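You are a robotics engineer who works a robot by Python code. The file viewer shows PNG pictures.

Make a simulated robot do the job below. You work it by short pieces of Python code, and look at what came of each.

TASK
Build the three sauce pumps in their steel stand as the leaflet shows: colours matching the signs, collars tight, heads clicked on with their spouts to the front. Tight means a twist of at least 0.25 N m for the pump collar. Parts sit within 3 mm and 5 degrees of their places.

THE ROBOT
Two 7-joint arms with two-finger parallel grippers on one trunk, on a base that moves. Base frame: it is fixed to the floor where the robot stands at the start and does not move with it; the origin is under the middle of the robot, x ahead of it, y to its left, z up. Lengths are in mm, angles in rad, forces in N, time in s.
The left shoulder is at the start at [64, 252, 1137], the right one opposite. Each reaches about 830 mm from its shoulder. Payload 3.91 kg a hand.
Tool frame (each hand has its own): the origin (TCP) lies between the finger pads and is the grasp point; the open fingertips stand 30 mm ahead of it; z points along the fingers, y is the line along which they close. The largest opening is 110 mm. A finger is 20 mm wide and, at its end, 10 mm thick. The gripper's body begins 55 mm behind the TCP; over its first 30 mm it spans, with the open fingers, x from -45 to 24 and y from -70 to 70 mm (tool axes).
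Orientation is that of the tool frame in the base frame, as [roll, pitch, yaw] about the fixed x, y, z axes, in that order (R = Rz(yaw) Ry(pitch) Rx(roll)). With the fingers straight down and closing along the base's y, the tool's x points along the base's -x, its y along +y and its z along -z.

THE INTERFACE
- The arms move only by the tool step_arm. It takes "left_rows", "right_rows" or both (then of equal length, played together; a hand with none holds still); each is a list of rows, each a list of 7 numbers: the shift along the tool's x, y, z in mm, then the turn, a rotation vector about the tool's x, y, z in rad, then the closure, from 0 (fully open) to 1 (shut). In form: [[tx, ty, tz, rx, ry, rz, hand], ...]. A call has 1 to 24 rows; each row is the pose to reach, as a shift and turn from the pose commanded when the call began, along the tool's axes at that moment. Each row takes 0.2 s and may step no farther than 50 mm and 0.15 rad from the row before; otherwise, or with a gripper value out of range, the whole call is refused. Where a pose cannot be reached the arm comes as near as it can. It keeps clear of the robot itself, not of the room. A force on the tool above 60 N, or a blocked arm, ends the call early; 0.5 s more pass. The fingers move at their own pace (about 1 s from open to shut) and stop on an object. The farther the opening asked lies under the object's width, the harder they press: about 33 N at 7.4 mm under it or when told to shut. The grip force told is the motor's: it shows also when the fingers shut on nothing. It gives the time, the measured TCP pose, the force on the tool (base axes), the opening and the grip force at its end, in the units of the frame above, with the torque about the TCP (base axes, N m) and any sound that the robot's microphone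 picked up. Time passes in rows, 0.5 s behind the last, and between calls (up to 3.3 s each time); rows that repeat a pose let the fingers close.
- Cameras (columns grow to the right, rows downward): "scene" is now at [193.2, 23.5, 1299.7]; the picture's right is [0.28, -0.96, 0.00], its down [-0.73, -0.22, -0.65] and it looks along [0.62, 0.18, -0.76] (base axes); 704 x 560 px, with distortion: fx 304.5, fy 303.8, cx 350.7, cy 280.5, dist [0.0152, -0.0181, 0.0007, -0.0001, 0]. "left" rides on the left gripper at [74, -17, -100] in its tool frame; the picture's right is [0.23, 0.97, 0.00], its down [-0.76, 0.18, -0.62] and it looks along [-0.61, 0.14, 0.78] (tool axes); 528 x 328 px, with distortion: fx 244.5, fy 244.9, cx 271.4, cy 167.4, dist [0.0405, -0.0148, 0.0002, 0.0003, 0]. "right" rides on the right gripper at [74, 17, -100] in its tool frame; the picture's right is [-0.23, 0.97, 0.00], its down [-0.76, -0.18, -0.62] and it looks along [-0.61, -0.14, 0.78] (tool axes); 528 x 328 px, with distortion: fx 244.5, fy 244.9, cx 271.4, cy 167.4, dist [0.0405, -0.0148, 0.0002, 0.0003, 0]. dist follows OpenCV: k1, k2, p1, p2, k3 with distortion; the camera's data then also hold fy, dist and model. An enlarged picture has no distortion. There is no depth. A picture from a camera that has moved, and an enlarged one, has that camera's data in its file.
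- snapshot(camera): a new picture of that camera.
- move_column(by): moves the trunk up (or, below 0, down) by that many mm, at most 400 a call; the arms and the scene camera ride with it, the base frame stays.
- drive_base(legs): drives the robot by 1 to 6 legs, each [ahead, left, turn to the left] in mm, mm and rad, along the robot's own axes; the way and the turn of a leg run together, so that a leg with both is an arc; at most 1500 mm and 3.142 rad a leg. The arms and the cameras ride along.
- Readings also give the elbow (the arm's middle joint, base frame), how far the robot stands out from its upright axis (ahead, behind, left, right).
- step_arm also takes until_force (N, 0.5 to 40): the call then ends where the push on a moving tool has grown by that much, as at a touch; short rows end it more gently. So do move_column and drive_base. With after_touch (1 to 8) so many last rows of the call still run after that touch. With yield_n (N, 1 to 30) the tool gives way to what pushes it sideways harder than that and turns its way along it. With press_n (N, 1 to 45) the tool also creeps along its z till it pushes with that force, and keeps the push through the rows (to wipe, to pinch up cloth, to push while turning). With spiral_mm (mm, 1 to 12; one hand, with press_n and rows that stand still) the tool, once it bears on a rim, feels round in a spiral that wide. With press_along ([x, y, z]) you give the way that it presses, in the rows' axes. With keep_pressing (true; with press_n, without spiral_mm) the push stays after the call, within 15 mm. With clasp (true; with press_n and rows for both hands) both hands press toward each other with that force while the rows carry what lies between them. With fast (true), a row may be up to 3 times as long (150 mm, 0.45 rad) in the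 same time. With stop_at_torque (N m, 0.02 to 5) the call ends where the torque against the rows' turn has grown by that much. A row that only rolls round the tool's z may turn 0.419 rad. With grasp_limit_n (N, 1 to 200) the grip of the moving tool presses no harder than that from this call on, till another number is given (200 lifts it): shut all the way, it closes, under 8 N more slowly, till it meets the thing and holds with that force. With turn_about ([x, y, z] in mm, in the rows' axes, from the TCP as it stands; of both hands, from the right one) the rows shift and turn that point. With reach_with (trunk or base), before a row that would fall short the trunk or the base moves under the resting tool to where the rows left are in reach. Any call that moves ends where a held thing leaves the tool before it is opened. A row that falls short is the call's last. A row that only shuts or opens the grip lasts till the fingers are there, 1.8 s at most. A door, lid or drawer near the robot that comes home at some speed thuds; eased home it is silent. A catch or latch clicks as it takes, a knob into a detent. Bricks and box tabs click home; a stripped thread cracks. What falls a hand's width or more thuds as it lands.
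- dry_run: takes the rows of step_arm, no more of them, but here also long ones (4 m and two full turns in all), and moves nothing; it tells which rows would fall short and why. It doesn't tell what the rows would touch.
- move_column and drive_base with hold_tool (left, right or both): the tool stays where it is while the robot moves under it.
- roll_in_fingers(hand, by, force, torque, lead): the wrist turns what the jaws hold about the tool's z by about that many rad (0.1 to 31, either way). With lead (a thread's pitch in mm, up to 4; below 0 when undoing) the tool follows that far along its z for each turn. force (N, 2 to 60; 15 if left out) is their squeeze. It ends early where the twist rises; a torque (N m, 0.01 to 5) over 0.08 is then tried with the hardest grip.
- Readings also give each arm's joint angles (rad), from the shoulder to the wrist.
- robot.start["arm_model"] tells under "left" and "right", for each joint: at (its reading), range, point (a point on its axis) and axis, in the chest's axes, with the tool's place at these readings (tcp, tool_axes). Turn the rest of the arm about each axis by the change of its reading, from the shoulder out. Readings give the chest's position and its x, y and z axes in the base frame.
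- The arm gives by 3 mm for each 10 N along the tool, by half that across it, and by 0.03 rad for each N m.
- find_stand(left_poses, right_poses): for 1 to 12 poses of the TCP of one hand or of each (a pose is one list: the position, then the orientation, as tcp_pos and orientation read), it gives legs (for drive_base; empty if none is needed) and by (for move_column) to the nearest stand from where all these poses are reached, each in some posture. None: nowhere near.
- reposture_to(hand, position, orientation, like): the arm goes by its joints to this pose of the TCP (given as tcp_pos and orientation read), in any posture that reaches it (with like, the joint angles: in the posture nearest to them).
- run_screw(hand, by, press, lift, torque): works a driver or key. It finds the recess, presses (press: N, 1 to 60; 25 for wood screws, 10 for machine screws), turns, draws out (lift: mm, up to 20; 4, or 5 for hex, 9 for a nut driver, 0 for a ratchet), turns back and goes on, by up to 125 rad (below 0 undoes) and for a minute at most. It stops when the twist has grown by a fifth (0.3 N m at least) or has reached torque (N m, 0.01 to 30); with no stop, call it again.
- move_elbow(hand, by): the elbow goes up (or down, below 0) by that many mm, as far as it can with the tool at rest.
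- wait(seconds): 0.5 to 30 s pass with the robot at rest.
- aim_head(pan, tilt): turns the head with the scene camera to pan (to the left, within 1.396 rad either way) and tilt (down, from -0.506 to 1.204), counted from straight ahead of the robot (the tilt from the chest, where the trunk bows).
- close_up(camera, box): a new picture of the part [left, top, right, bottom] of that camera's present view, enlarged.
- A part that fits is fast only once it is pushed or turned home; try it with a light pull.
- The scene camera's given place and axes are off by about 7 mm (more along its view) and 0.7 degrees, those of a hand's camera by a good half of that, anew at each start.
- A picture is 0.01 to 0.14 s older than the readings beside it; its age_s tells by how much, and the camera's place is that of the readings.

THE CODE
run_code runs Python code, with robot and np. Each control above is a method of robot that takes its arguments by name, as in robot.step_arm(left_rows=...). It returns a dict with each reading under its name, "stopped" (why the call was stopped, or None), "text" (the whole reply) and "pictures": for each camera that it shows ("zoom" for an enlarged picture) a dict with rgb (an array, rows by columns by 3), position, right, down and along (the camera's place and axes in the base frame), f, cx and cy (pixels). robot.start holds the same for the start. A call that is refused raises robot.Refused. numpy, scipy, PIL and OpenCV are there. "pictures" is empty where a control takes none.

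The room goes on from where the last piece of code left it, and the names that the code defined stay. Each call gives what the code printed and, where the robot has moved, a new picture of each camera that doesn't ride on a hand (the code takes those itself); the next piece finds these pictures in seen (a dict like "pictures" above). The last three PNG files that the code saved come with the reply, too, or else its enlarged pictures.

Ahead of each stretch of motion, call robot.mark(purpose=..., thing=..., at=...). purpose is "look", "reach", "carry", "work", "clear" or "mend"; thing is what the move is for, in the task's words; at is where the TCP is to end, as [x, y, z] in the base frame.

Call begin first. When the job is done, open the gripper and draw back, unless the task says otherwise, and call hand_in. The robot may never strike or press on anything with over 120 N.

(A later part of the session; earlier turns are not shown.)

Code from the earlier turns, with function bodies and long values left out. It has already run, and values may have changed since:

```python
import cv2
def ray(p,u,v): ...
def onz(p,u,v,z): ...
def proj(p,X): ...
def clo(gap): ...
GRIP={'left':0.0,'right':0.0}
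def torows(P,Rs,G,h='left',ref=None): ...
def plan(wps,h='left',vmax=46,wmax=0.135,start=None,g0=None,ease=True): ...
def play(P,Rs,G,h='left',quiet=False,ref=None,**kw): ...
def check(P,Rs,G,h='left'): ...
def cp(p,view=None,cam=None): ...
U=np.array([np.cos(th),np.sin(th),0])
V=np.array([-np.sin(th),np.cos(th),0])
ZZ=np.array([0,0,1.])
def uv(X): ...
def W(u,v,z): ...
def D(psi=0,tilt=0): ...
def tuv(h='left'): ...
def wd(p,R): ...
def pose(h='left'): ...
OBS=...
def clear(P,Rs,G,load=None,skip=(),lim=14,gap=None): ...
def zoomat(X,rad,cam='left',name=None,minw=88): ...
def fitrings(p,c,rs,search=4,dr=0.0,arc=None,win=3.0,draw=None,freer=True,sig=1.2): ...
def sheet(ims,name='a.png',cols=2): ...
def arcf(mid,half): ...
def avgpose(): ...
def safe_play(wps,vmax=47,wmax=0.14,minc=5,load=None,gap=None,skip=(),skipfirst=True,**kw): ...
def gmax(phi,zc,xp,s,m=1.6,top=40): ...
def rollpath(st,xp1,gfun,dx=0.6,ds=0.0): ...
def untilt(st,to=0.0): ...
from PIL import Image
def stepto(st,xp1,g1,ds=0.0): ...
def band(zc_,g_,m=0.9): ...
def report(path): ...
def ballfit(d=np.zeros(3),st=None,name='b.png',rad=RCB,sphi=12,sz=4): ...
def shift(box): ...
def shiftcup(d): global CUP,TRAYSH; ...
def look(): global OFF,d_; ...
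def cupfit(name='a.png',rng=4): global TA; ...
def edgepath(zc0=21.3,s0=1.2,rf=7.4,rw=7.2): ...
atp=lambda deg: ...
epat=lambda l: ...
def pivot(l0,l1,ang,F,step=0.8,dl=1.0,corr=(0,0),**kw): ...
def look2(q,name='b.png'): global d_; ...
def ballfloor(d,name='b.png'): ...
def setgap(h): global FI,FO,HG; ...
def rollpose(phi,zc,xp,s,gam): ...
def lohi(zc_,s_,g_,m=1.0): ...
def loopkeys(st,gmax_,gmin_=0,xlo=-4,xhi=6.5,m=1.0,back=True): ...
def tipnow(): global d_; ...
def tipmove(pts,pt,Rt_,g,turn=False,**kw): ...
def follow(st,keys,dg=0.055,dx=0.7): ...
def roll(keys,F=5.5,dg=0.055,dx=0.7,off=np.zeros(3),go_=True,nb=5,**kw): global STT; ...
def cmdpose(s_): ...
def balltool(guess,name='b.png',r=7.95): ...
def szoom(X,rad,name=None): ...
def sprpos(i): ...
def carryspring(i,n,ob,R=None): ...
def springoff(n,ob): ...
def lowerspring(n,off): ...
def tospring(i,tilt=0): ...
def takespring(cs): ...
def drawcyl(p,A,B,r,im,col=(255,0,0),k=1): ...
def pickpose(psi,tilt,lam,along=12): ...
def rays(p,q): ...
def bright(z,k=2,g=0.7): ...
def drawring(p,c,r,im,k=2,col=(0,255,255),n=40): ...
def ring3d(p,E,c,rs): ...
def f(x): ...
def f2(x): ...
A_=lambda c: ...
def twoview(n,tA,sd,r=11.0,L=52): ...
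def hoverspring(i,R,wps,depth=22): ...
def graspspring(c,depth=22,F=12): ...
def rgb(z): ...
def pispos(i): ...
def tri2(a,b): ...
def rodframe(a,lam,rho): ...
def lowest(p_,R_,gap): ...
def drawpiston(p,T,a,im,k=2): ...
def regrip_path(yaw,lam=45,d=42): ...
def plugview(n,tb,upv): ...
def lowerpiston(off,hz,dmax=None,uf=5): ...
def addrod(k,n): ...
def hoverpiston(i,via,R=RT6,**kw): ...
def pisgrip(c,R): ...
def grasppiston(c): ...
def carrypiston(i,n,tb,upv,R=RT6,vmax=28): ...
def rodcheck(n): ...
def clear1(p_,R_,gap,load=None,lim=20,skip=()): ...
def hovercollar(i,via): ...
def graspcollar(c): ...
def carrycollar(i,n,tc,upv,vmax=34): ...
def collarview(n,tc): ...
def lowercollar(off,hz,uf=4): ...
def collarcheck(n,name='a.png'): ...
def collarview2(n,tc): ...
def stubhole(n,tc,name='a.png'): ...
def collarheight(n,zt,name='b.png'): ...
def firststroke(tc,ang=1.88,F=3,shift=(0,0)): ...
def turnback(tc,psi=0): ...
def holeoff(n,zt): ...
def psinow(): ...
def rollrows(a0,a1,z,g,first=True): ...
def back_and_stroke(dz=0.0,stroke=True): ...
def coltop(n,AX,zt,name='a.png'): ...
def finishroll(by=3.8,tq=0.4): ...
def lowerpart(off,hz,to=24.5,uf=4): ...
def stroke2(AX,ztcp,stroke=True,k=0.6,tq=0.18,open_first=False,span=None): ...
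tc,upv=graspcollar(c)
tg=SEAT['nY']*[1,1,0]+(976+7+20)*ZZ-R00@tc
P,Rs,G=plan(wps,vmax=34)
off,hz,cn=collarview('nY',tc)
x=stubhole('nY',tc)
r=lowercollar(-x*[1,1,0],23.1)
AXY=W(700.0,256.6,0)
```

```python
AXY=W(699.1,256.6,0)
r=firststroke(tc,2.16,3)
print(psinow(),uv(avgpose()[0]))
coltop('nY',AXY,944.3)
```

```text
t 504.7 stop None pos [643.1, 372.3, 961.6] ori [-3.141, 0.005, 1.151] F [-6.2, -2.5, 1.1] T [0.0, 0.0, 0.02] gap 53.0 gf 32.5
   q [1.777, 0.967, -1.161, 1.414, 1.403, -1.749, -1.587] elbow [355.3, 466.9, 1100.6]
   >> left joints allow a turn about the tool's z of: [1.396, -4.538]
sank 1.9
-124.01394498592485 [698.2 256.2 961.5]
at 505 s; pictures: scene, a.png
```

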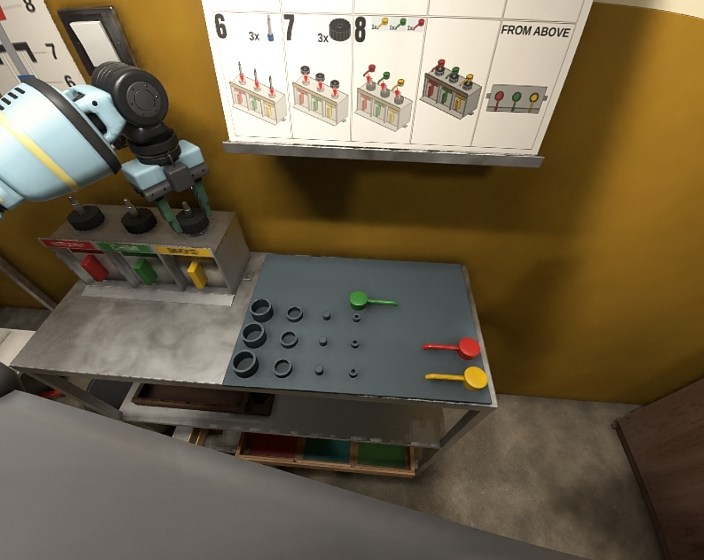

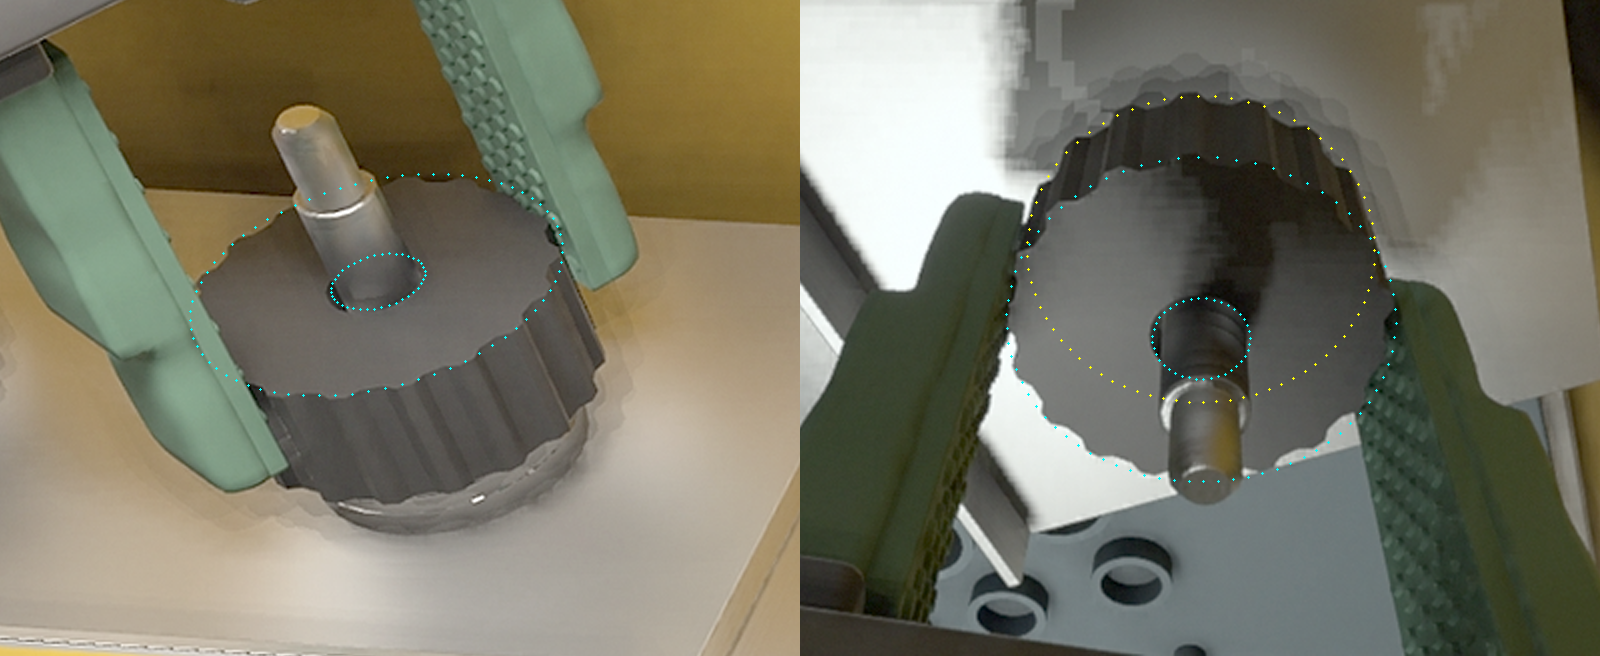

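```python
robot.mark(purpose='work',thing='collar',at=(AXY+953*ZZ).round().tolist())
r=stroke2(AXY,960.6,open_first=True,k=0.4)
coltop('nY',AXY,942.5)
```

```text
t 511.4 stop None pos [645.5, 374.9, 959.4] ori [3.14, 0.004, 1.153] F [0.3, 0.4, -0.4] T [0.0, 0.04, -0.03] gap 62.0 gf 0.0
   q [1.77, 0.965, -1.15, 1.412, 1.395, -1.747, -1.588] elbow [354.7, 463.2, 1097.6]
   >> left joints allow a turn about the tool's z of: [1.396, -4.538]
   shift [-0.4 -0.5  0.5] psi -123.8 tcp [700.2 257.3 959.2]
at 511 s; pictures: scene, a.png
```

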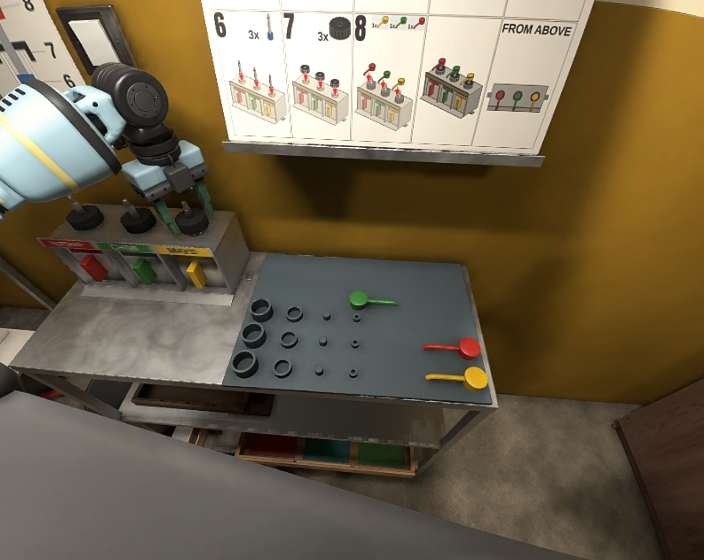

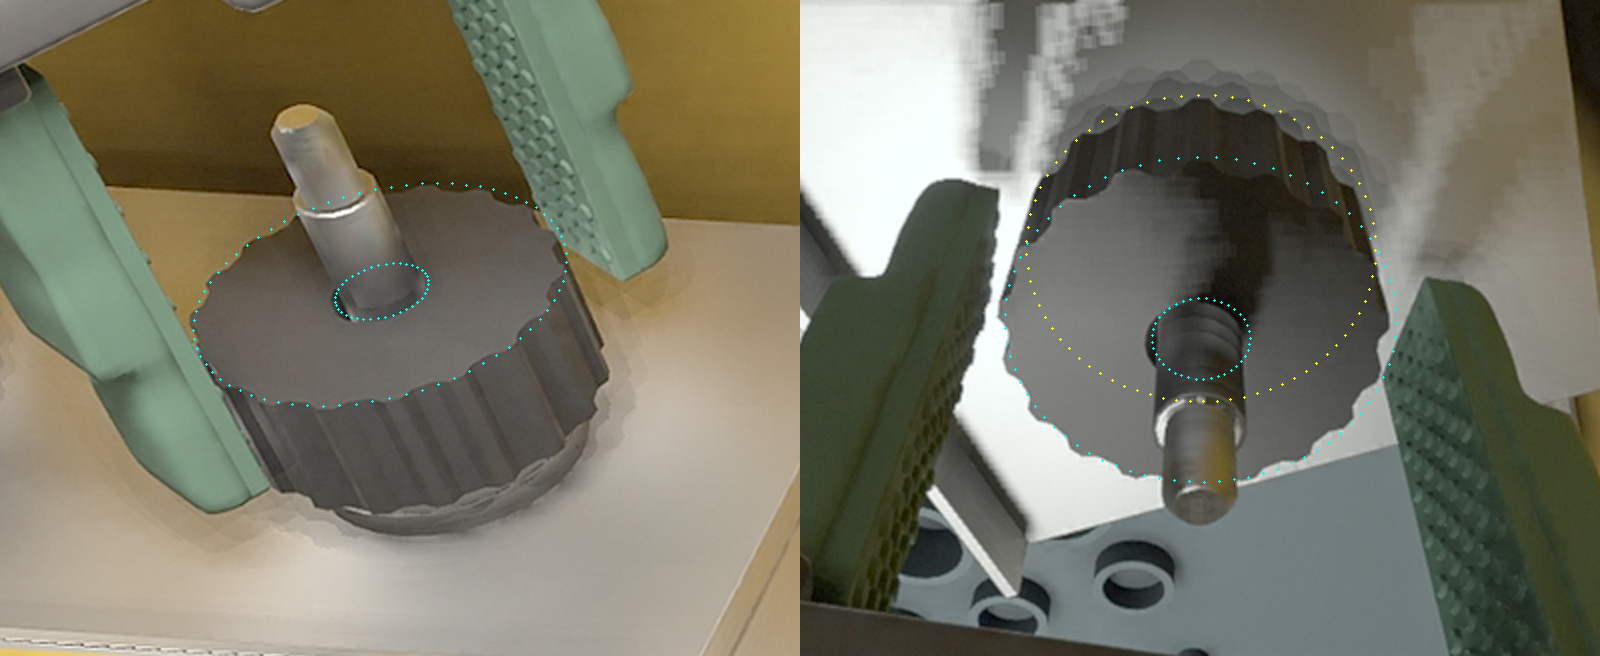

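```python
AXY=W(698.8,256.7,0)
r=stroke2(AXY,958.6,k=0.7)
assert not r['stopped']
r=stroke2(AXY,956.8,k=0.5)
coltop('nY',AXY,938.8)
```

```text
t 516.9 stop None pos [642.9, 373.4, 956.5] ori [-3.136, 0.003, 1.147] F [-0.7, 0.3, 0.0] T [0.0, 0.0, -0.01] gap 62.7 gf 0.2
   q [1.761, 0.965, -1.15, 1.417, 1.393, -1.749, -1.588] elbow [354.7, 463.2, 1097.6]
   >> left joints allow a turn about the tool's z of: [1.396, -4.538]
   shift [-0.9 -0.6  0.6] psi -124.1 tcp [698.1 256.5 956.7]
t 522.3 stop None pos [643.3, 372.9, 956.5] ori [-3.136, 0.006, 1.153] F [0.4, 0.3, -0.1] T [0.06, -0.02, -0.02] gap 62.6 gf 0.0
   q [1.751, 0.96, -1.138, 1.408, 1.386, -1.751, -1.592] elbow [353.2, 463.6, 1100.5]
   >> left joints allow a turn about the tool's z of: [1.396, -4.538]
   shift [ 0.3  0.2 -0.1] psi -124.0 tcp [698.5 256.7 956.7]
at 522 s; pictures: scene, a.png
```

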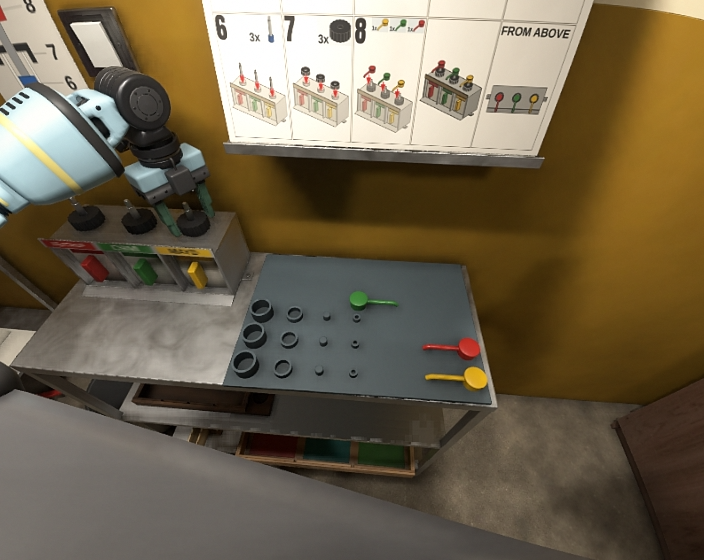

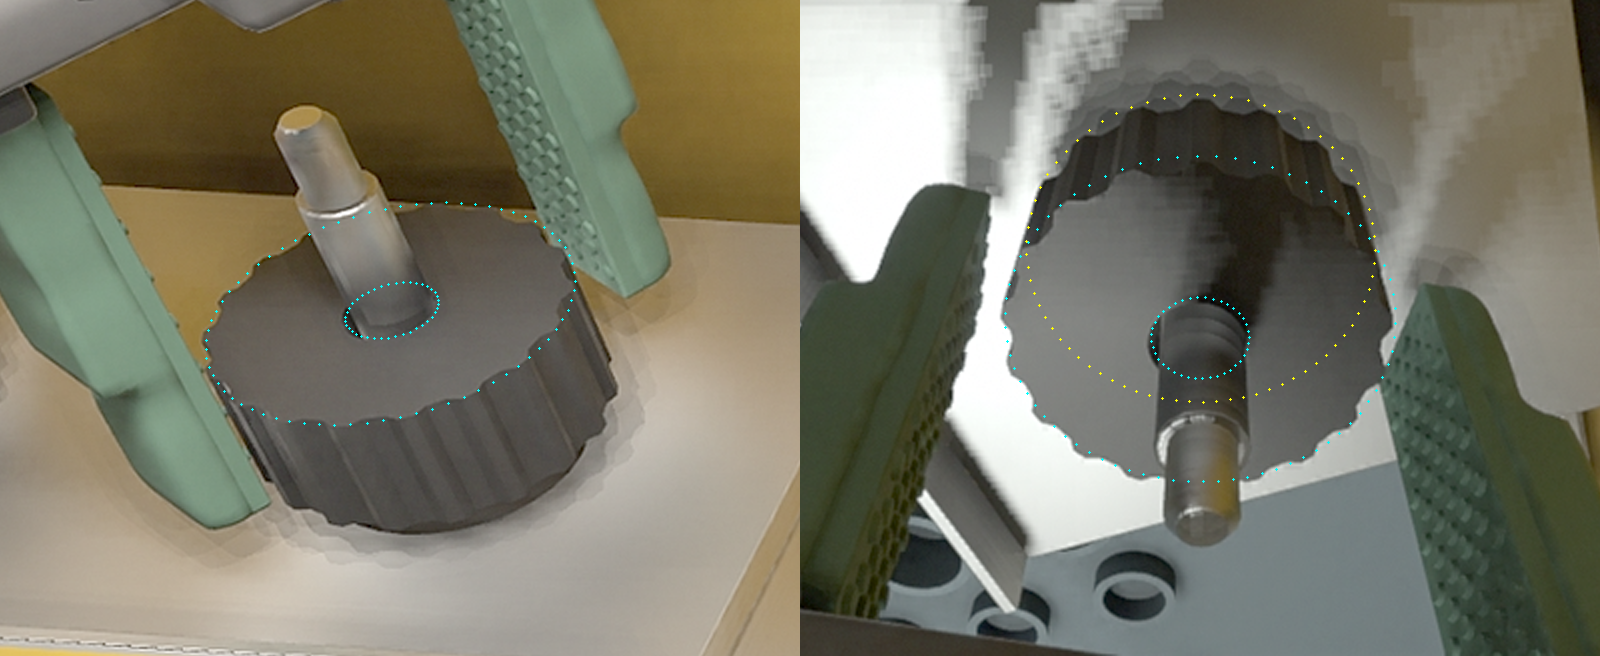

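```python
r=stroke2(AXY,955.2,span=3.6,k=0.5)
assert not r['stopped']
PSI_A=62.
r=stroke2(AXY,953.8,stroke=False,k=0.5)
PSI_A=95.
r=finishroll(by=3.2)
coltop('nY',AXY,936)
```

```text
t 527.8 stop None pos [644.8, 374.5, 953.7] ori [-3.136, 0.004, 1.371] F [-0.1, 0.2, -0.4] T [-0.01, -0.02, 0.02] gap 62.7 gf 0.1
   q [1.752, 0.962, -1.136, 1.412, 1.384, -1.751, -1.372] elbow [354.4, 465.9, 1097.2]
   >> left joints allow a turn about the tool's z of: [1.571, -4.363]
   shift [0.1 0.1 1.5] psi -111.4 tcp [699.8 257.5 953.5]
t 530.0 stop None pos [644.8, 373.2, 953.9] ori [-3.14, -0.003, -1.878] F [0.3, -0.5, 0.0] T [-0.02, -0.04, 0.01] gap 62.7 gf 0.1
   q [1.667, 0.937, -1.005, 1.415, 1.319, -1.799, 1.653] elbow [354.7, 461.5, 1081.5]
   >> left joints allow a turn about the tool's z of: [4.538, -1.396]
   shift [-0.5 -0.3 -0.3] psi 62.4 tcp [699.5 255.4 953.5]
t 544.8 stop the twist at the wrist rose to the torque asked for pos [644.5, 373.9, 953.9] ori [-3.138, 0.006, 2.565] F [-0.1, 0.3, 0.3] T [0.04, -0.02, 0.0] gap 68.4 gf 0.1
   q [1.634, 0.932, -0.956, 1.422, 1.293, -1.813, -0.192] elbow [356.4, 458.8, 1078.0]
   >> fingers rolled: 2.374 | strokes: 3 | stopped: the twist at the wrist rose to the torque asked for
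   psi -43.0 tcp [699.1 256.6 953.5]
at 545 s; pictures: scene, a.png
```

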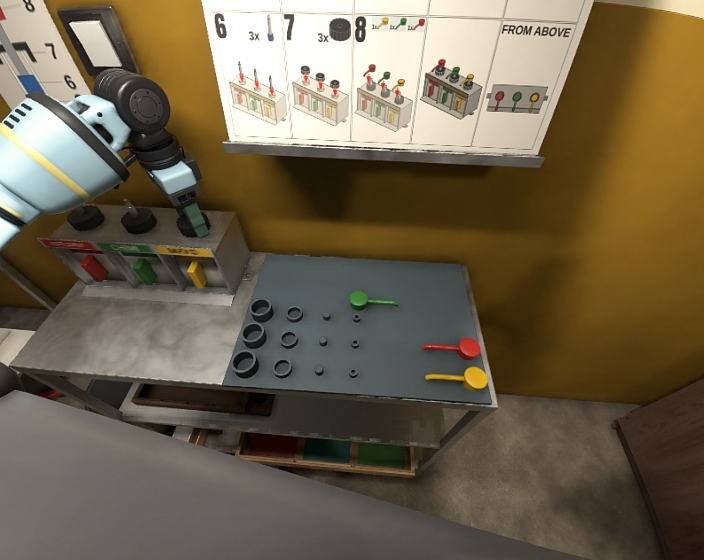

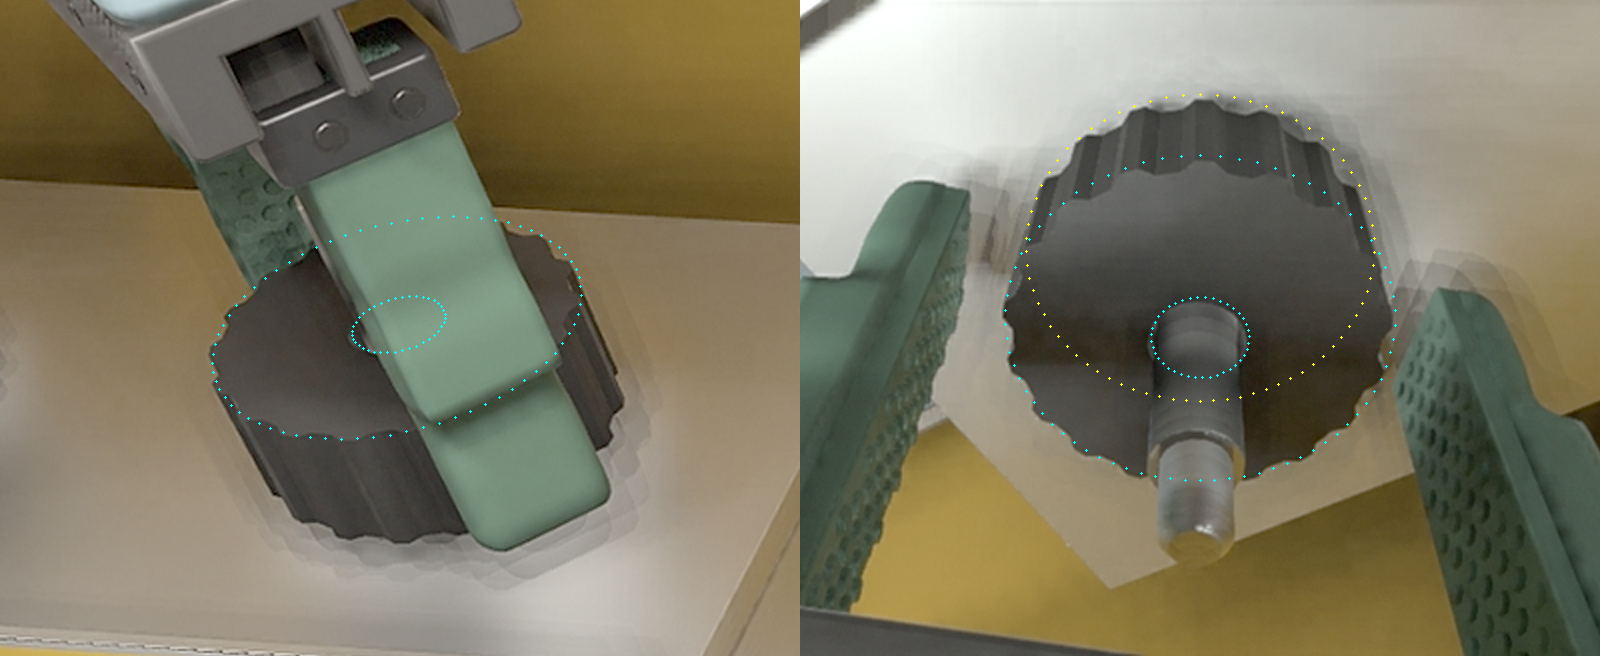

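```python
OBS['cY']=('c',698.9,256.7,27.5,912,937)
z1=robot.close_up(camera='scene',box=[345,5,465,140])['pictures']['zoom']
z2=robot.close_up(camera='scene',box=[415,15,565,140])['pictures']['zoom']
sheet([z1['rgb'],z2['rgb']],name='a.png')
zR,pR=szoom(W(511,-245,803),60);zG,pG=szoom(W(633,-95,803),60)
Image.fromarray(bright(zR,2,0.8)).save('b.png');Image.fromarray(bright(zG,2,0.8)).save('c.png')
```

```text
at 545 s; pictures: a.png, b.png, c.png
```

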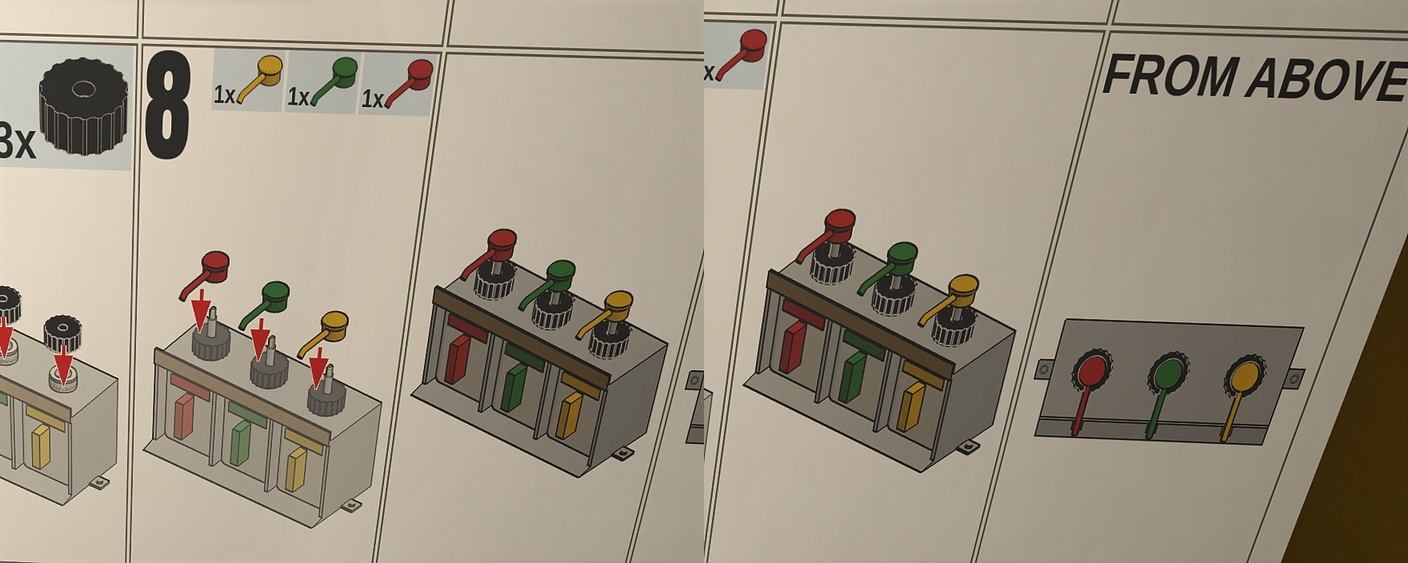

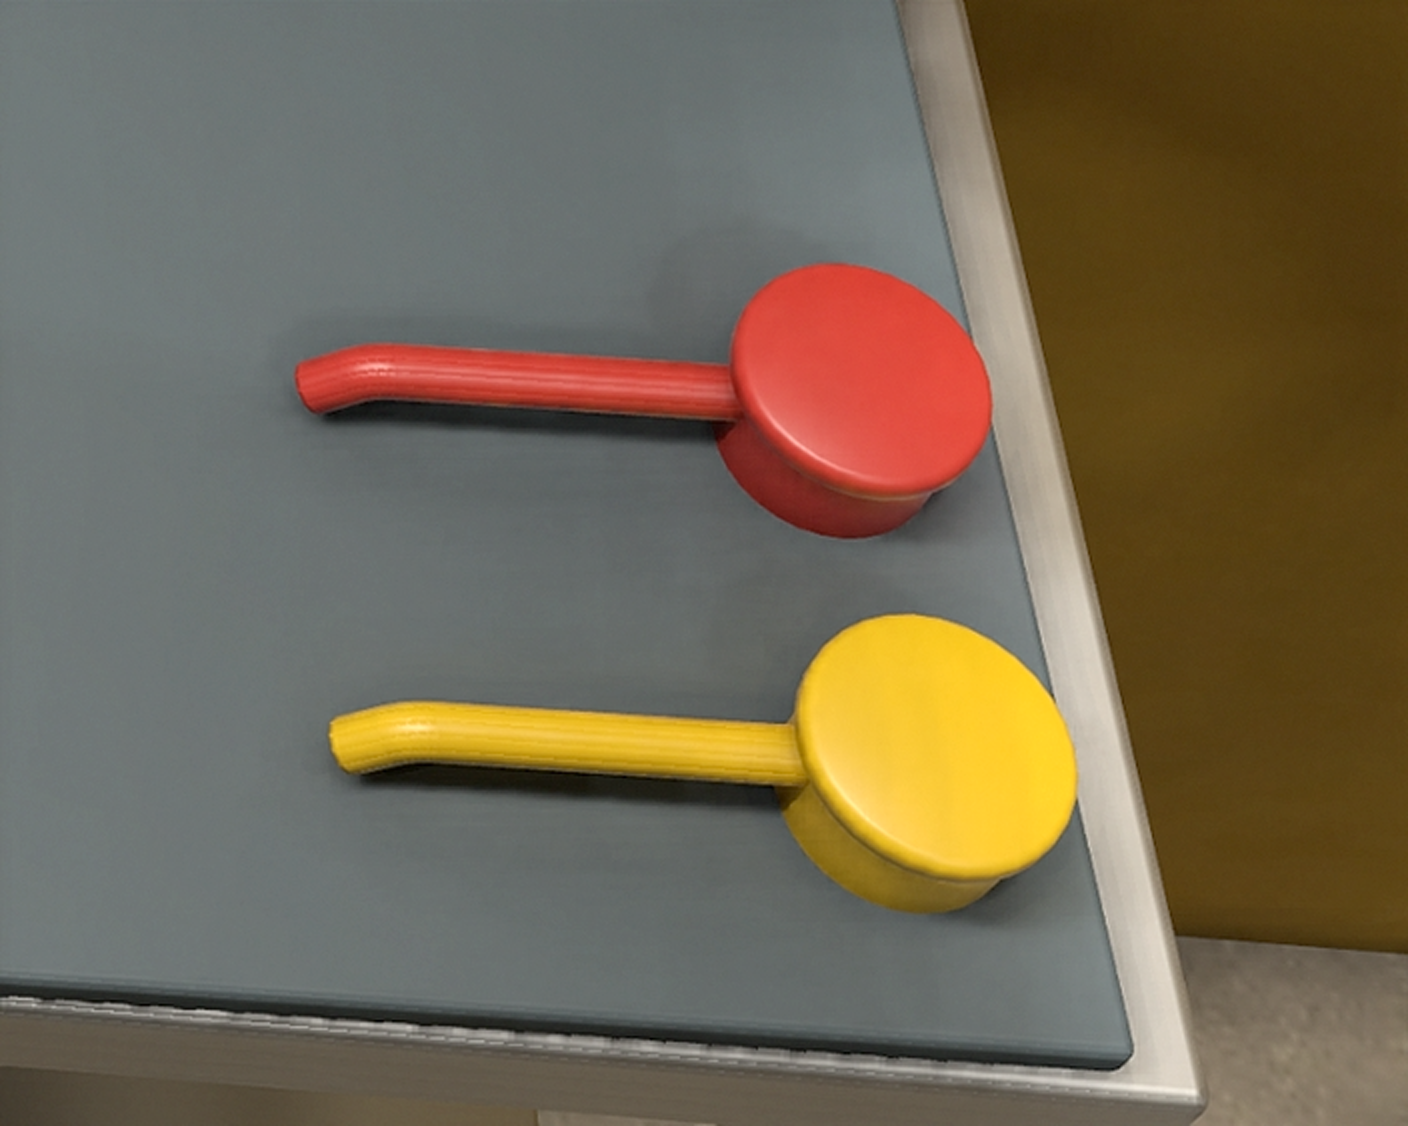

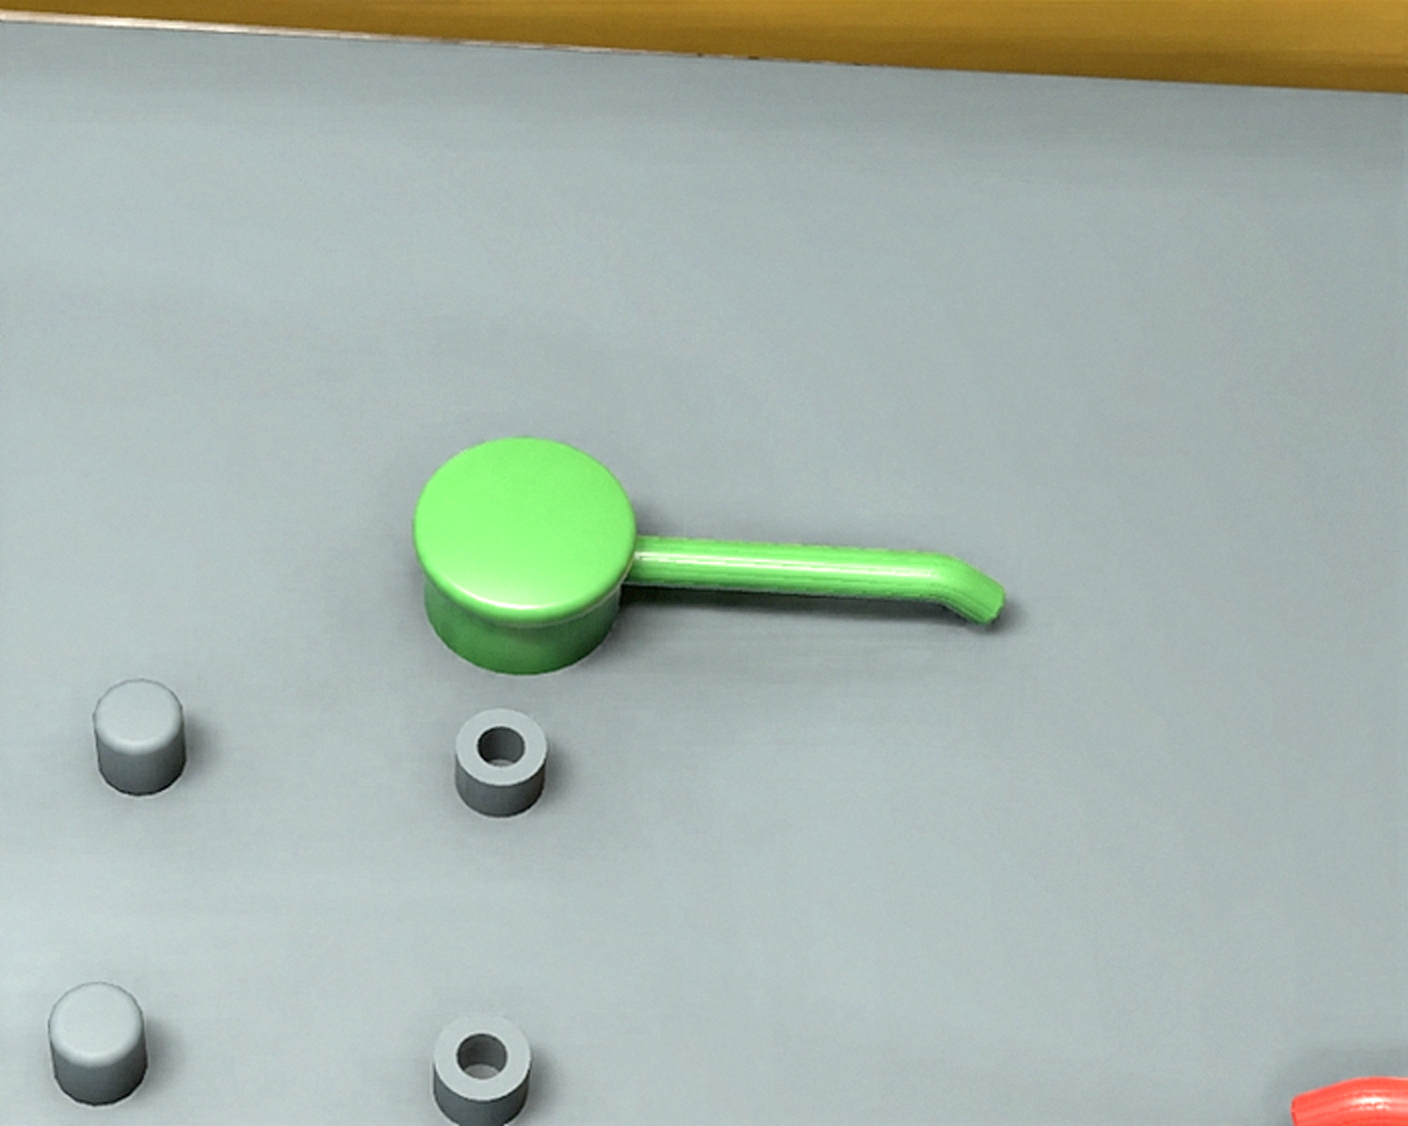

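```python
def colmask(rgb,c):
    f=rgb.astype(float);R_,G_,B_=f[...,0],f[...,1],f[...,2];s=f.sum(2)+1
    if c=='R': return (R_-np.maximum(G_,B_))/s
    if c=='G': return (G_-np.maximum(R_,B_))/s
    return (np.minimum(R_,G_)-B_)/s
HD={}
ims=[]
for key,z,p,px in (('R',zR,pR,(860,380)),('Y',zR,pR,(935,748)),('G',zG,pG,(525,530))):
    c0=onz(p,px[0]/2,px[1]/2,808)
    az=np.degrees(np.arctan2((p['position']-c0)@V,(p['position']-c0)@U))
    cb,rb,_,res=fitrings(p,np.r_[c0[:2],788],[16],search=3,dr=1,arc=[arcf(az,62)])
    best=None
    for zt in np.arange(804,813,0.5):
        ct,rt,_,r2=fitrings(p,np.r_[c0[:2],zt],[17.5],search=3 if best is None else 1.5,dr=0.5,arc=[arcf(az+180,100)]) if zt in (806,808,810) else (None,None,None,None)
        if ct is not None: print('   ',zt,uv(ct),rt.round(2),round(r2,2));best=ct
    print(key,uv(cb),rb.round(2),round(res,2))
```

```text
806.0 [ 542.2 -271.7  806. ] [18.83] 0.08
    808.0 [ 541.1 -270.9  808. ] [18.75] 0.07
    810.0 [ 540.  -270.1  810. ] [18.69] 0.06
R [ 541.3 -271.1  788. ] [17.] 0.06
    806.0 [ 485.2 -272.2  806. ] [18.83] 0.06
    808.0 [ 484.3 -271.4  808. ] [18.75] 0.06
    810.0 [ 483.5 -270.6  810. ] [18.68] 0.06
Y [ 484.9 -271.8  788. ] [17.22] 0.07
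    806.0 [635.7 -65.  806. ] [18.7] 0.09
    808.0 [634.1 -65.  808. ] [18.65] 0.08
    810.0 [632.7 -65.  810. ] [18.55] 0.09
G [634.1 -65.  788. ] [16.99] 0.02
at 545 s; pictures: none, as the robot has not moved
```

```python
HD={'R':W(541.3,-271.1,788),'Y':W(484.8,-271.7,788),'G':W(634.1,-65.0,788)}
def spoutline(p,key,c,dirg,z0,r0=24,r1=62,wid=9):
    """centre line of the spout from its colour; returns angle (deg, from U toward V) and side offset at the axis"""
    m=colmask(p['rgb'],key).astype(np.float32);m=cv2.GaussianBlur(m,(0,0),0.7);d=np.array(dirg,float);n=np.cross(ZZ,d);pts=[]
    for s in np.linspace(r0,r1,20):
        t=np.arange(-wid,wid+.01,0.1);X=np.r_[c[:2],z0]+s*d+t[:,None]*n;q=proj(p,X).astype(np.float32)
        if q[:,0].min()<0 or q[:,1].min()<0 or q[:,0].max()>m.shape[1]-1 or q[:,1].max()>m.shape[0]-1: continue
        v=cv2.remap(m,q[None,:,0],q[None,:,1],cv2.INTER_LINEAR)[0];thr=(np.percentile(v,85)+np.percentile(v,5))/2;k=np.where(v>thr)[0]
        pts.append((s,(t[k[0]]+t[k[-1]])/2,t[k[-1]]-t[k[0]]))
    pts=np.array(pts);b,a=np.polyfit(pts[:,0],pts[:,1],1);dd=d+b*n
    return round(float(np.degrees(np.arctan2(dd@V,dd@U))),2),round(a,2),round(float(np.median(pts[:,2])),1),len(pts)
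for key,p,dg in (('R',pR,V),('Y',pR,V),('G',pG,-V)):
    print(key,[(z0,spoutline(p,key,HD[key],dg,z0)) for z0 in (798,800,802)])
print({k:v for k,v in OBS.items() if k[:4] in('post','peg0')})
for zt in (797,799,801):
    c,rr,_,res=fitrings(pG,onz(pG,501/2,746/2,zt),[7.3,3.7],search=2,dr=0.5);print(uv(c),rr.round(2))
c,rr,_,res=fitrings(pG,onz(pG,499/2,775/2,788),[7.3],search=3,dr=0.3,arc=[arcf(170,60)]);print('foot',uv(c),rr.round(2))
p1,R1=avgpose();zs,ps=szoom(p1+150*ZZ,120);im=bright(zs,2,0.6)
for zz in (115,175,235): drawring(ps,p1+zz*ZZ,52,im,n=72)
Image.fromarray(im).save('a.png')
```

```text
R [(798, (90.5, np.float64(-1.02), 9.2, 20)), (800, (90.56, np.float64(0.02), 9.1, 20)), (802, (90.53, np.float64(1.14), 9.1, 20))]
Y [(798, (92.58, np.float64(-1.39), 9.9, 20)), (800, (92.74, np.float64(-0.63), 9.7, 20)), (802, (92.68, np.float64(0.23), 9.7, 20))]
G [(798, (-86.89, np.float64(-1.18), 10.8, 20)), (800, (-86.95, np.float64(-2.58), 10.7, 20)), (802, (-87.0, np.float64(-4.0), 10.7, 20))]
{'peg0': ('c', 482.3, -4.5, 7, 780, 802), 'post0': ('c', 483, -68.5, 7, 780, 800), 'post1': ('c', 539.9, -68.5, 7, 780, 800), 'post2': ('c', 596.8, -68.5, 7, 780, 800)}
[596.6 -63.6 797. ] [7.46 3.88]
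[595.3 -63.6 799. ] [7.43 3.87]
[594.  -63.6 801. ] [7.4  3.85]
foot [596.2 -63.6 788. ] [7.49]
at 545 s; pictures: a.png
```

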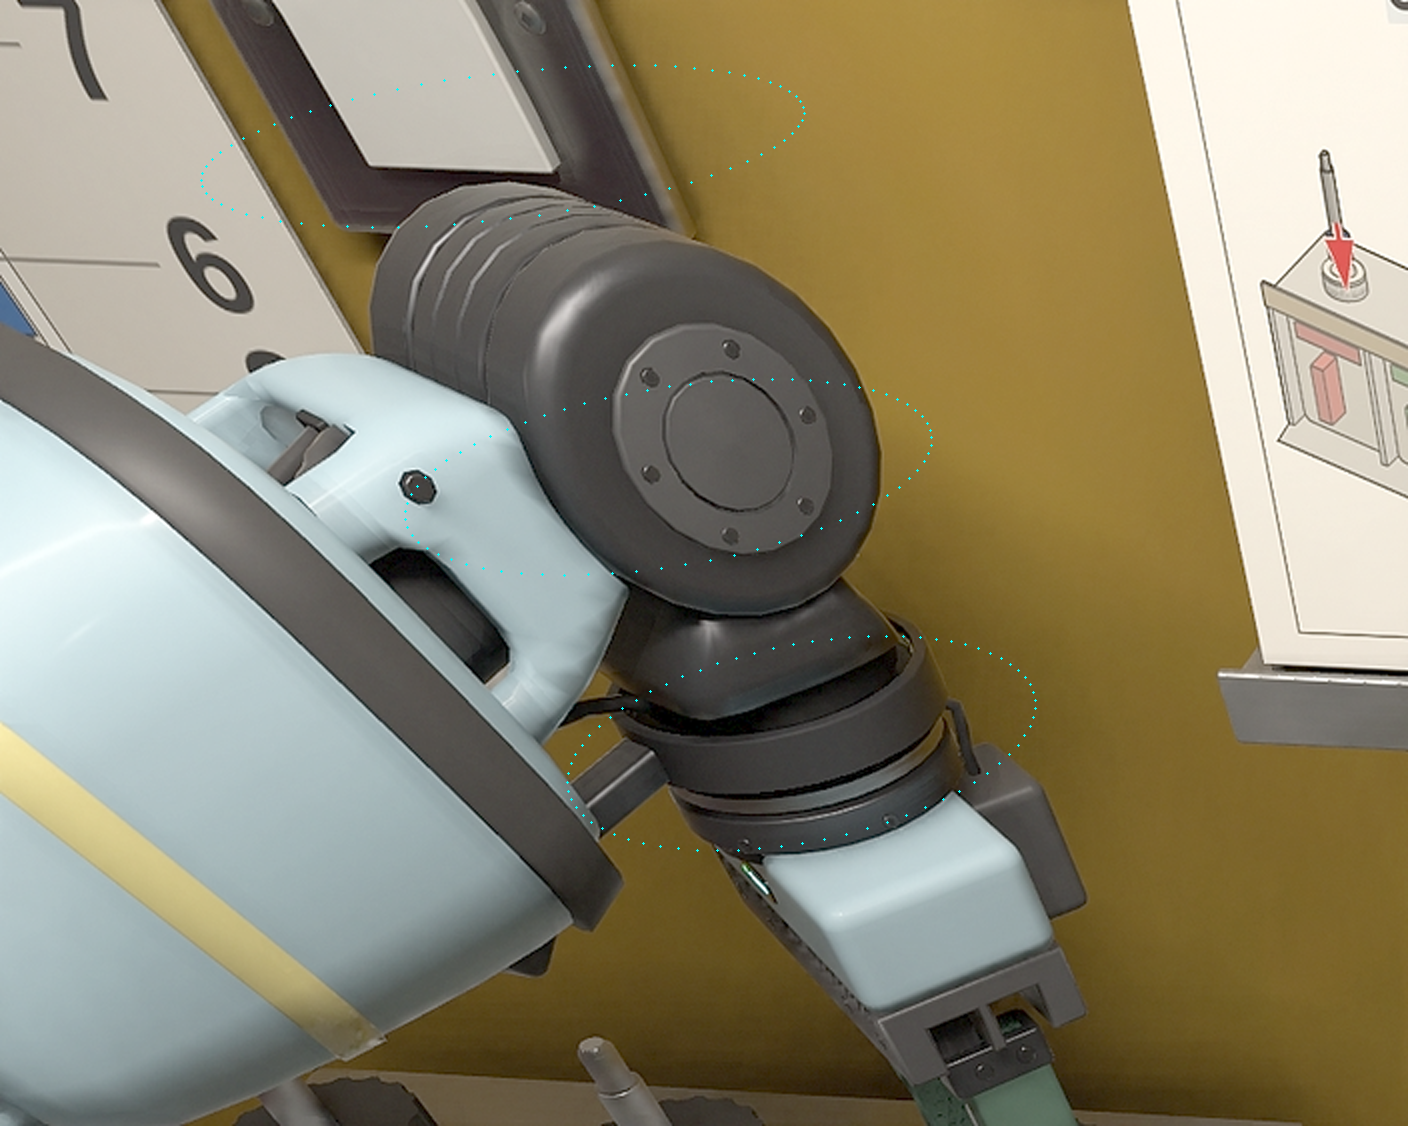

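```python
for k_,c_ in HD.items():
    u_,v_,_=uv(c_);OBS['h'+k_]=('c',u_,v_,18.8,780,811.5)
OBS['spR']=('b',535,546,-253,-190,780,806);OBS['spY']=('b',476,489,-254,-191,780,806);OBS['spG']=('b',630,643,-146,-83,780,806)
for i,u_ in enumerate((482.4,539.3,596.2)): OBS['post%d'%i]=('c',u_,-63.6,7.5,780,798)
PSH={'R':-89.5,'Y':-87.3,'G':93.}
RH=D(PSH['R'],0)
via=[(W(696,257,982),D(-45,0),None),(W(660,248,1011),D(-52,0),None),(W(580,180,985),D(-64,0),clo(55)),(W(545,20,925),D(-80,0),clo(46)),(W(541,-195,872),RH,None),(HD['R']+60*ZZ,RH,clo(46))]
ref=avgpose();P,Rs,G=plan(via,vmax=47,wmax=0.14,start=ref);print(clear(P,Rs,G,lim=25),check(P,Rs,G),len(P))
print(clear1(HD['R']+35*ZZ,RH,46,lim=20),wd(HD['R']+35*ZZ,RH),wd(HD['Y']+35*ZZ,RH))
print(robot.dry_run(left_rows=torows(np.array([HD['R']+35*ZZ]),np.array([RH]),np.array([0.5]),'left'))['text'])
```

```text
({('finger', 'stand'): (17.4, 0), ('finger', 'sign'): (22.7, 0), ('finger', 'neck0'): (12.1, 0), ('finger', 'cY'): (6.1, 0), ('wrist', 'switch'): (20.5, 0), ('finger', 'rod0'): (2.8, 2), ('finger', 'hR'): (7.8, 15), ('finger', 'hY'): (8.1, 15), ('finger', 'spR'): (21.9, 15), ('finger', 'spY'): (23.7, 15)}, 'wrist dist', 388, 585) every row is in reach 16
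{('finger', 'mat'): 5.0, ('finger', 'table'): 13.0, ('finger', 'hR'): 4.3, ('finger', 'hY'): 4.8, ('finger', 'spR'): 18.7} 590 558
every row is in reach
at 545 s; pictures: scene
```

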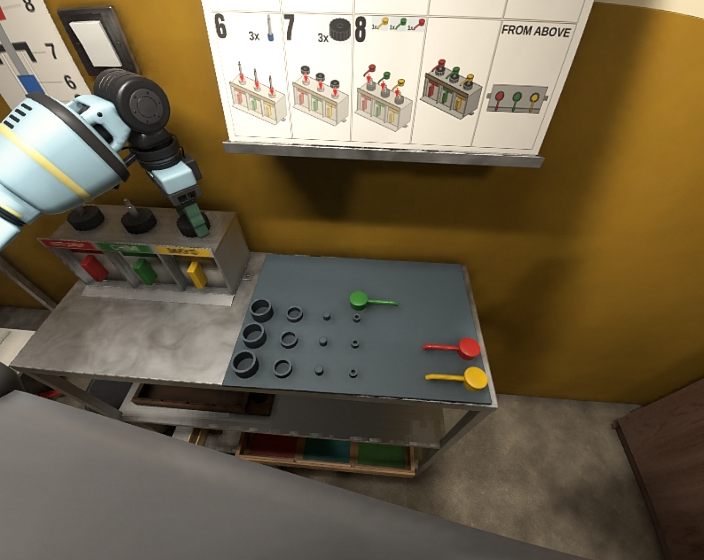

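```python
via=[(W(695,260,990),D(-44,0),None),(W(668,258,1018),D(-49,0),None),(W(580,185,990),D(-64,0),clo(58)),(W(545,20,925),D(-80,0),clo(46)),(W(541,-195,872),RH,None),(HD['R']+60*ZZ,RH,clo(46))]
robot.mark(purpose='reach',thing='red head',at=(HD['R']+35*ZZ).round().tolist())
r=safe_play(via,minc=5)
def seehead(key,c0,name='a.png',dirg=None):
    p1,R1=pose();dirg=R1[:,0]*[1,1,0] if dirg is None else dirg;dirg=dirg/np.linalg.norm(dirg)
    z=zoomat(c0+15*ZZ,26);p=cp(z,cam='left');az=np.degrees(np.arctan2((p['position']-c0)@V,(p['position']-c0)@U))
    cb,rb,_,r1=fitrings(p,c0,[17.],search=3,freer=False,arc=[lambda t:arcf(az,70)(t)&~arcf(np.degrees(np.arctan2(dirg@V,dirg@U)),22)(t)])
    ct,rt,_,r2=fitrings(p,c0+19.7*ZZ,[18.75],search=3,freer=True,arc=[arcf(az+180,115)])
    print('foot',uv(cb),round(r1,2),'cap',uv(ct),rt.round(2),round(r2,2),'tcp',tuv())
    im=bright(z,2,0.7);drawring(p,cb,17,im,col=(0,255,255));drawring(p,ct,rt[0],im,col=(0,0,255))
    z2=zoomat(c0+12*ZZ+35*dirg,52);p2=cp(z2,cam='left');print([(z0,spoutline(p2,key,ct,dirg,z0+c0[2]-788)) for z0 in (799,801)])
    sheet([im,z2['rgb']],name=name);return cb,ct
cb,ct=seehead('R',HD['R'])
```

```text
({('finger', 'neck0'): (12.8, 0), ('finger', 'cY'): (6.6, 0), ('finger', 'rod0'): (11.0, 2), ('finger', 'hR'): (7.8, 15), ('finger', 'hY'): (8.1, 15)}, 'wrist dist', 388, 585) 16
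t 548.5 stop None pos [580.1, -173.9, 846.1] ori [3.139, -0.004, 1.748] F [-0.4, -0.3, -0.3] T [0.05, -0.02, -0.02] gap 46.1 gf 0.1
   q [1.676, -0.227, -1.398, 1.021, 1.145, -1.602, -0.182] elbow [448.2, 104.7, 1038.0]
   >> left joints allow a turn about the tool's z of: [2.793, -3.316]
foot [ 540. -274.  788.] 0.05 cap [ 539.8 -273.5  807.7] [18.94] 0.08 tcp [ 541.2 -271.9  846. ]
[(799, (90.78, np.float64(-0.53), 8.9, 20)), (801, (90.86, np.float64(-0.35), 8.8, 20))]
at 548 s; pictures: scene
```

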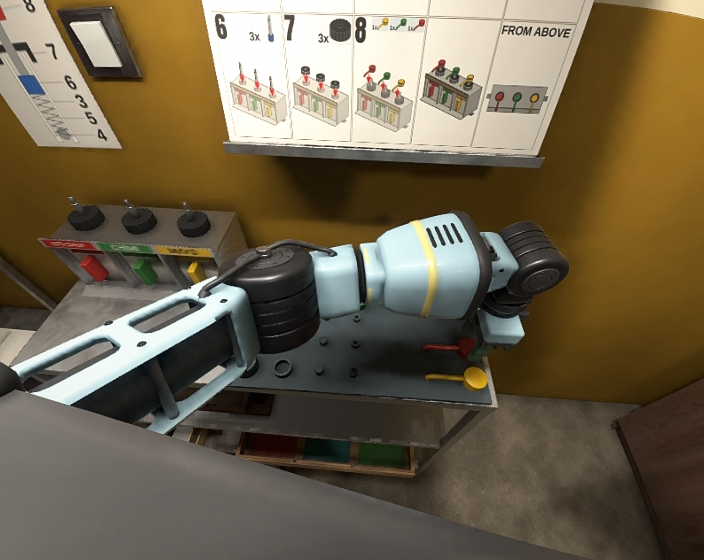

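```python
z=zoomat(HD['R']+15*ZZ,30);p=cp(z,cam='left');im=bright(z,2,0.7);drawring(p,cb,17,im);drawring(p,ct,18.9,im,col=(0,0,255));Image.fromarray(im).save('b.png')
```

```text
at 548 s; pictures: b.png
```

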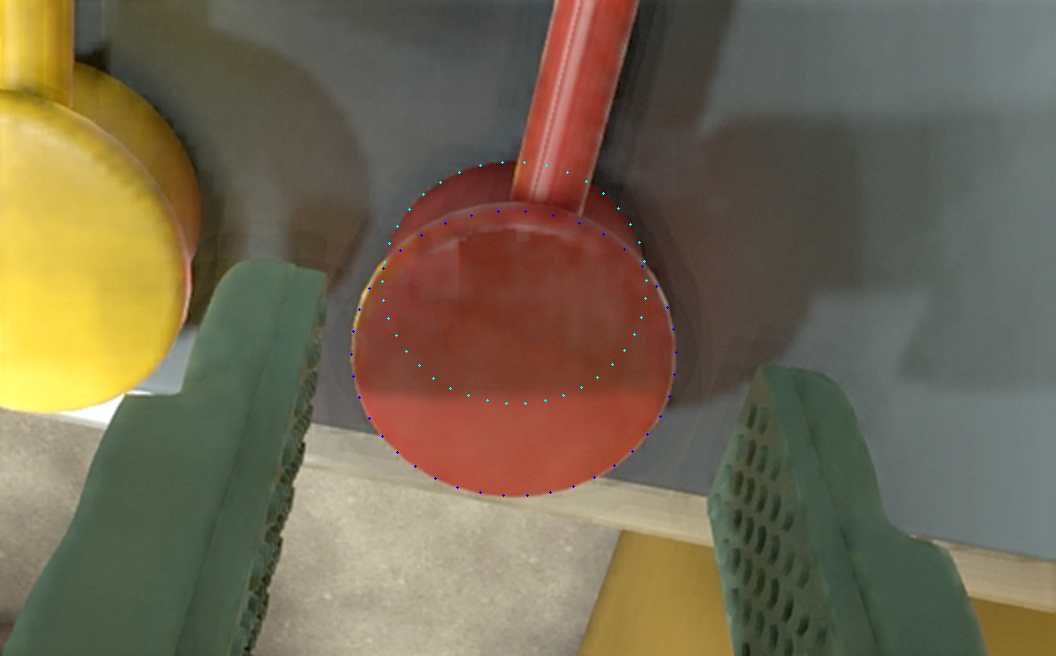

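```python
p1,R1=pose()
for nm,px in (('tip in',(326,272)),('tip out',(243,262)),('neck out',(183,394)),('step out',(125,395)),('bump',(75,530)),('R tip in',(762,366)),('R tip out',(825,373)),('R neck',(888,525)),('R step',(945,545))):
    o,d=ray(p,px[0]/2,px[1]/2);o=R1.T@(o-p1);d=R1.T@d;print(nm,(o+d*(10-o[0])/d[0]).round(1))
```

```text
tip in [ 10.  -23.7  28.4]
tip out [ 10.  -32.   26.9]
neck out [ 10.  -32.7   1.3]
step out [ 10.  -37.2  -0.5]
bump [ 10.  -36.4 -18.9]
R tip in [10.  23.4 27.5]
R tip out [10.  30.8 28.9]
R neck [10.  31.9  1.8]
R step [10.  37.1  0.3]
at 548 s; pictures: none, as the robot has not moved
```

```python
def grasphead(key,c,R,zt=822.5,gaps=(45,44.5,44)):
    p0,R0=pose();tg=np.r_[c[:2],zt];robot.mark(purpose='reach',thing={'R':'red','G':'green','Y':'yellow'}[key]+' head',at=tg.round().tolist())
    P=np.array([p0+(tg-p0)*[1,1,0.22],p0+(tg-p0)*[1,1,0.6],p0+(tg-p0)*[1,1,0.9],tg,tg]);g=GRIP['left']
    r=play(P,np.array([R]*5),np.array([g,g,g,g,1.0]));assert not r['stopped'] and 30<r['left_finger_gap']<39
    return r
def headintool(key,guess,name='b.png'):
    """cap centre (widest ring) in the tool frame and spout's angle to the tool's x"""
    p1,R1=pose();X=p1+R1@guess;z=zoomat(X,26);p=cp(z,cam='left');dirg=R1[:,0]*[1,1,0];dirg/=np.linalg.norm(dirg);a0=np.degrees(np.arctan2(dirg@V,dirg@U))
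    az=np.degrees(np.arctan2((p['position']-X)@V,(p['position']-X)@U))
    ct,rt,_,r2=fitrings(p,X,[18.85],search=2.5,freer=False,arc=[arcf(a0+180,62)])
    cb,rb,_,r1=fitrings(p,ct-19.7*ZZ,[17.],search=2,freer=False,arc=[lambda t:arcf(az,55)(t)&~arcf(a0,22)(t)])
    im=bright(z,2,0.7);drawring(p,cb,17,im);drawring(p,ct,18.85,im,col=(0,0,255));Image.fromarray(im).save(name)
    z2=zoomat(X-8*ZZ+35*dirg,52);s=spoutline(cp(z2,cam='left'),key,ct,dirg,ct[2]-7.7)
    tc_,tb_=R1.T@(ct-p1),R1.T@(cb-p1);da=(s[0]-a0+180)%360-180
    print('cap in tool',tc_.round(2),round(r2,2),'foot in tool',tb_.round(2),round(r1,2),'spout - tool x',round(da,2),s);return tc_,tb_,da
cR=(cb+ct)/2
r=grasphead('R',cR,D(-89.2,0))
p1,R1=pose();tcH,tbH,da=headintool('R',R1.T@(np.r_[p1[:2],807.7]-p1))
```

```text
t 550.5 stop None pos [578.6, -175.5, 822.5] ori [-3.137, 0.007, 1.757] F [-0.1, 0.0, -0.5] T [0.01, -0.01, 0.0] gap 36.6 gf 33.0
   q [1.637, -0.237, -1.41, 0.981, 1.124, -1.557, -0.194] elbow [442.6, 102.9, 1026.1]
   >> left joints allow a turn about the tool's z of: [2.793, -3.316]
cap in tool [ 0.29  0.06 15.41] 0.08 foot in tool [ 0.32  0.11 35.11] 0.05 spout - tool x -0.0 (90.8, np.float64(-0.24), 8.9, 20)
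at 551 s; pictures: scene, b.png
```

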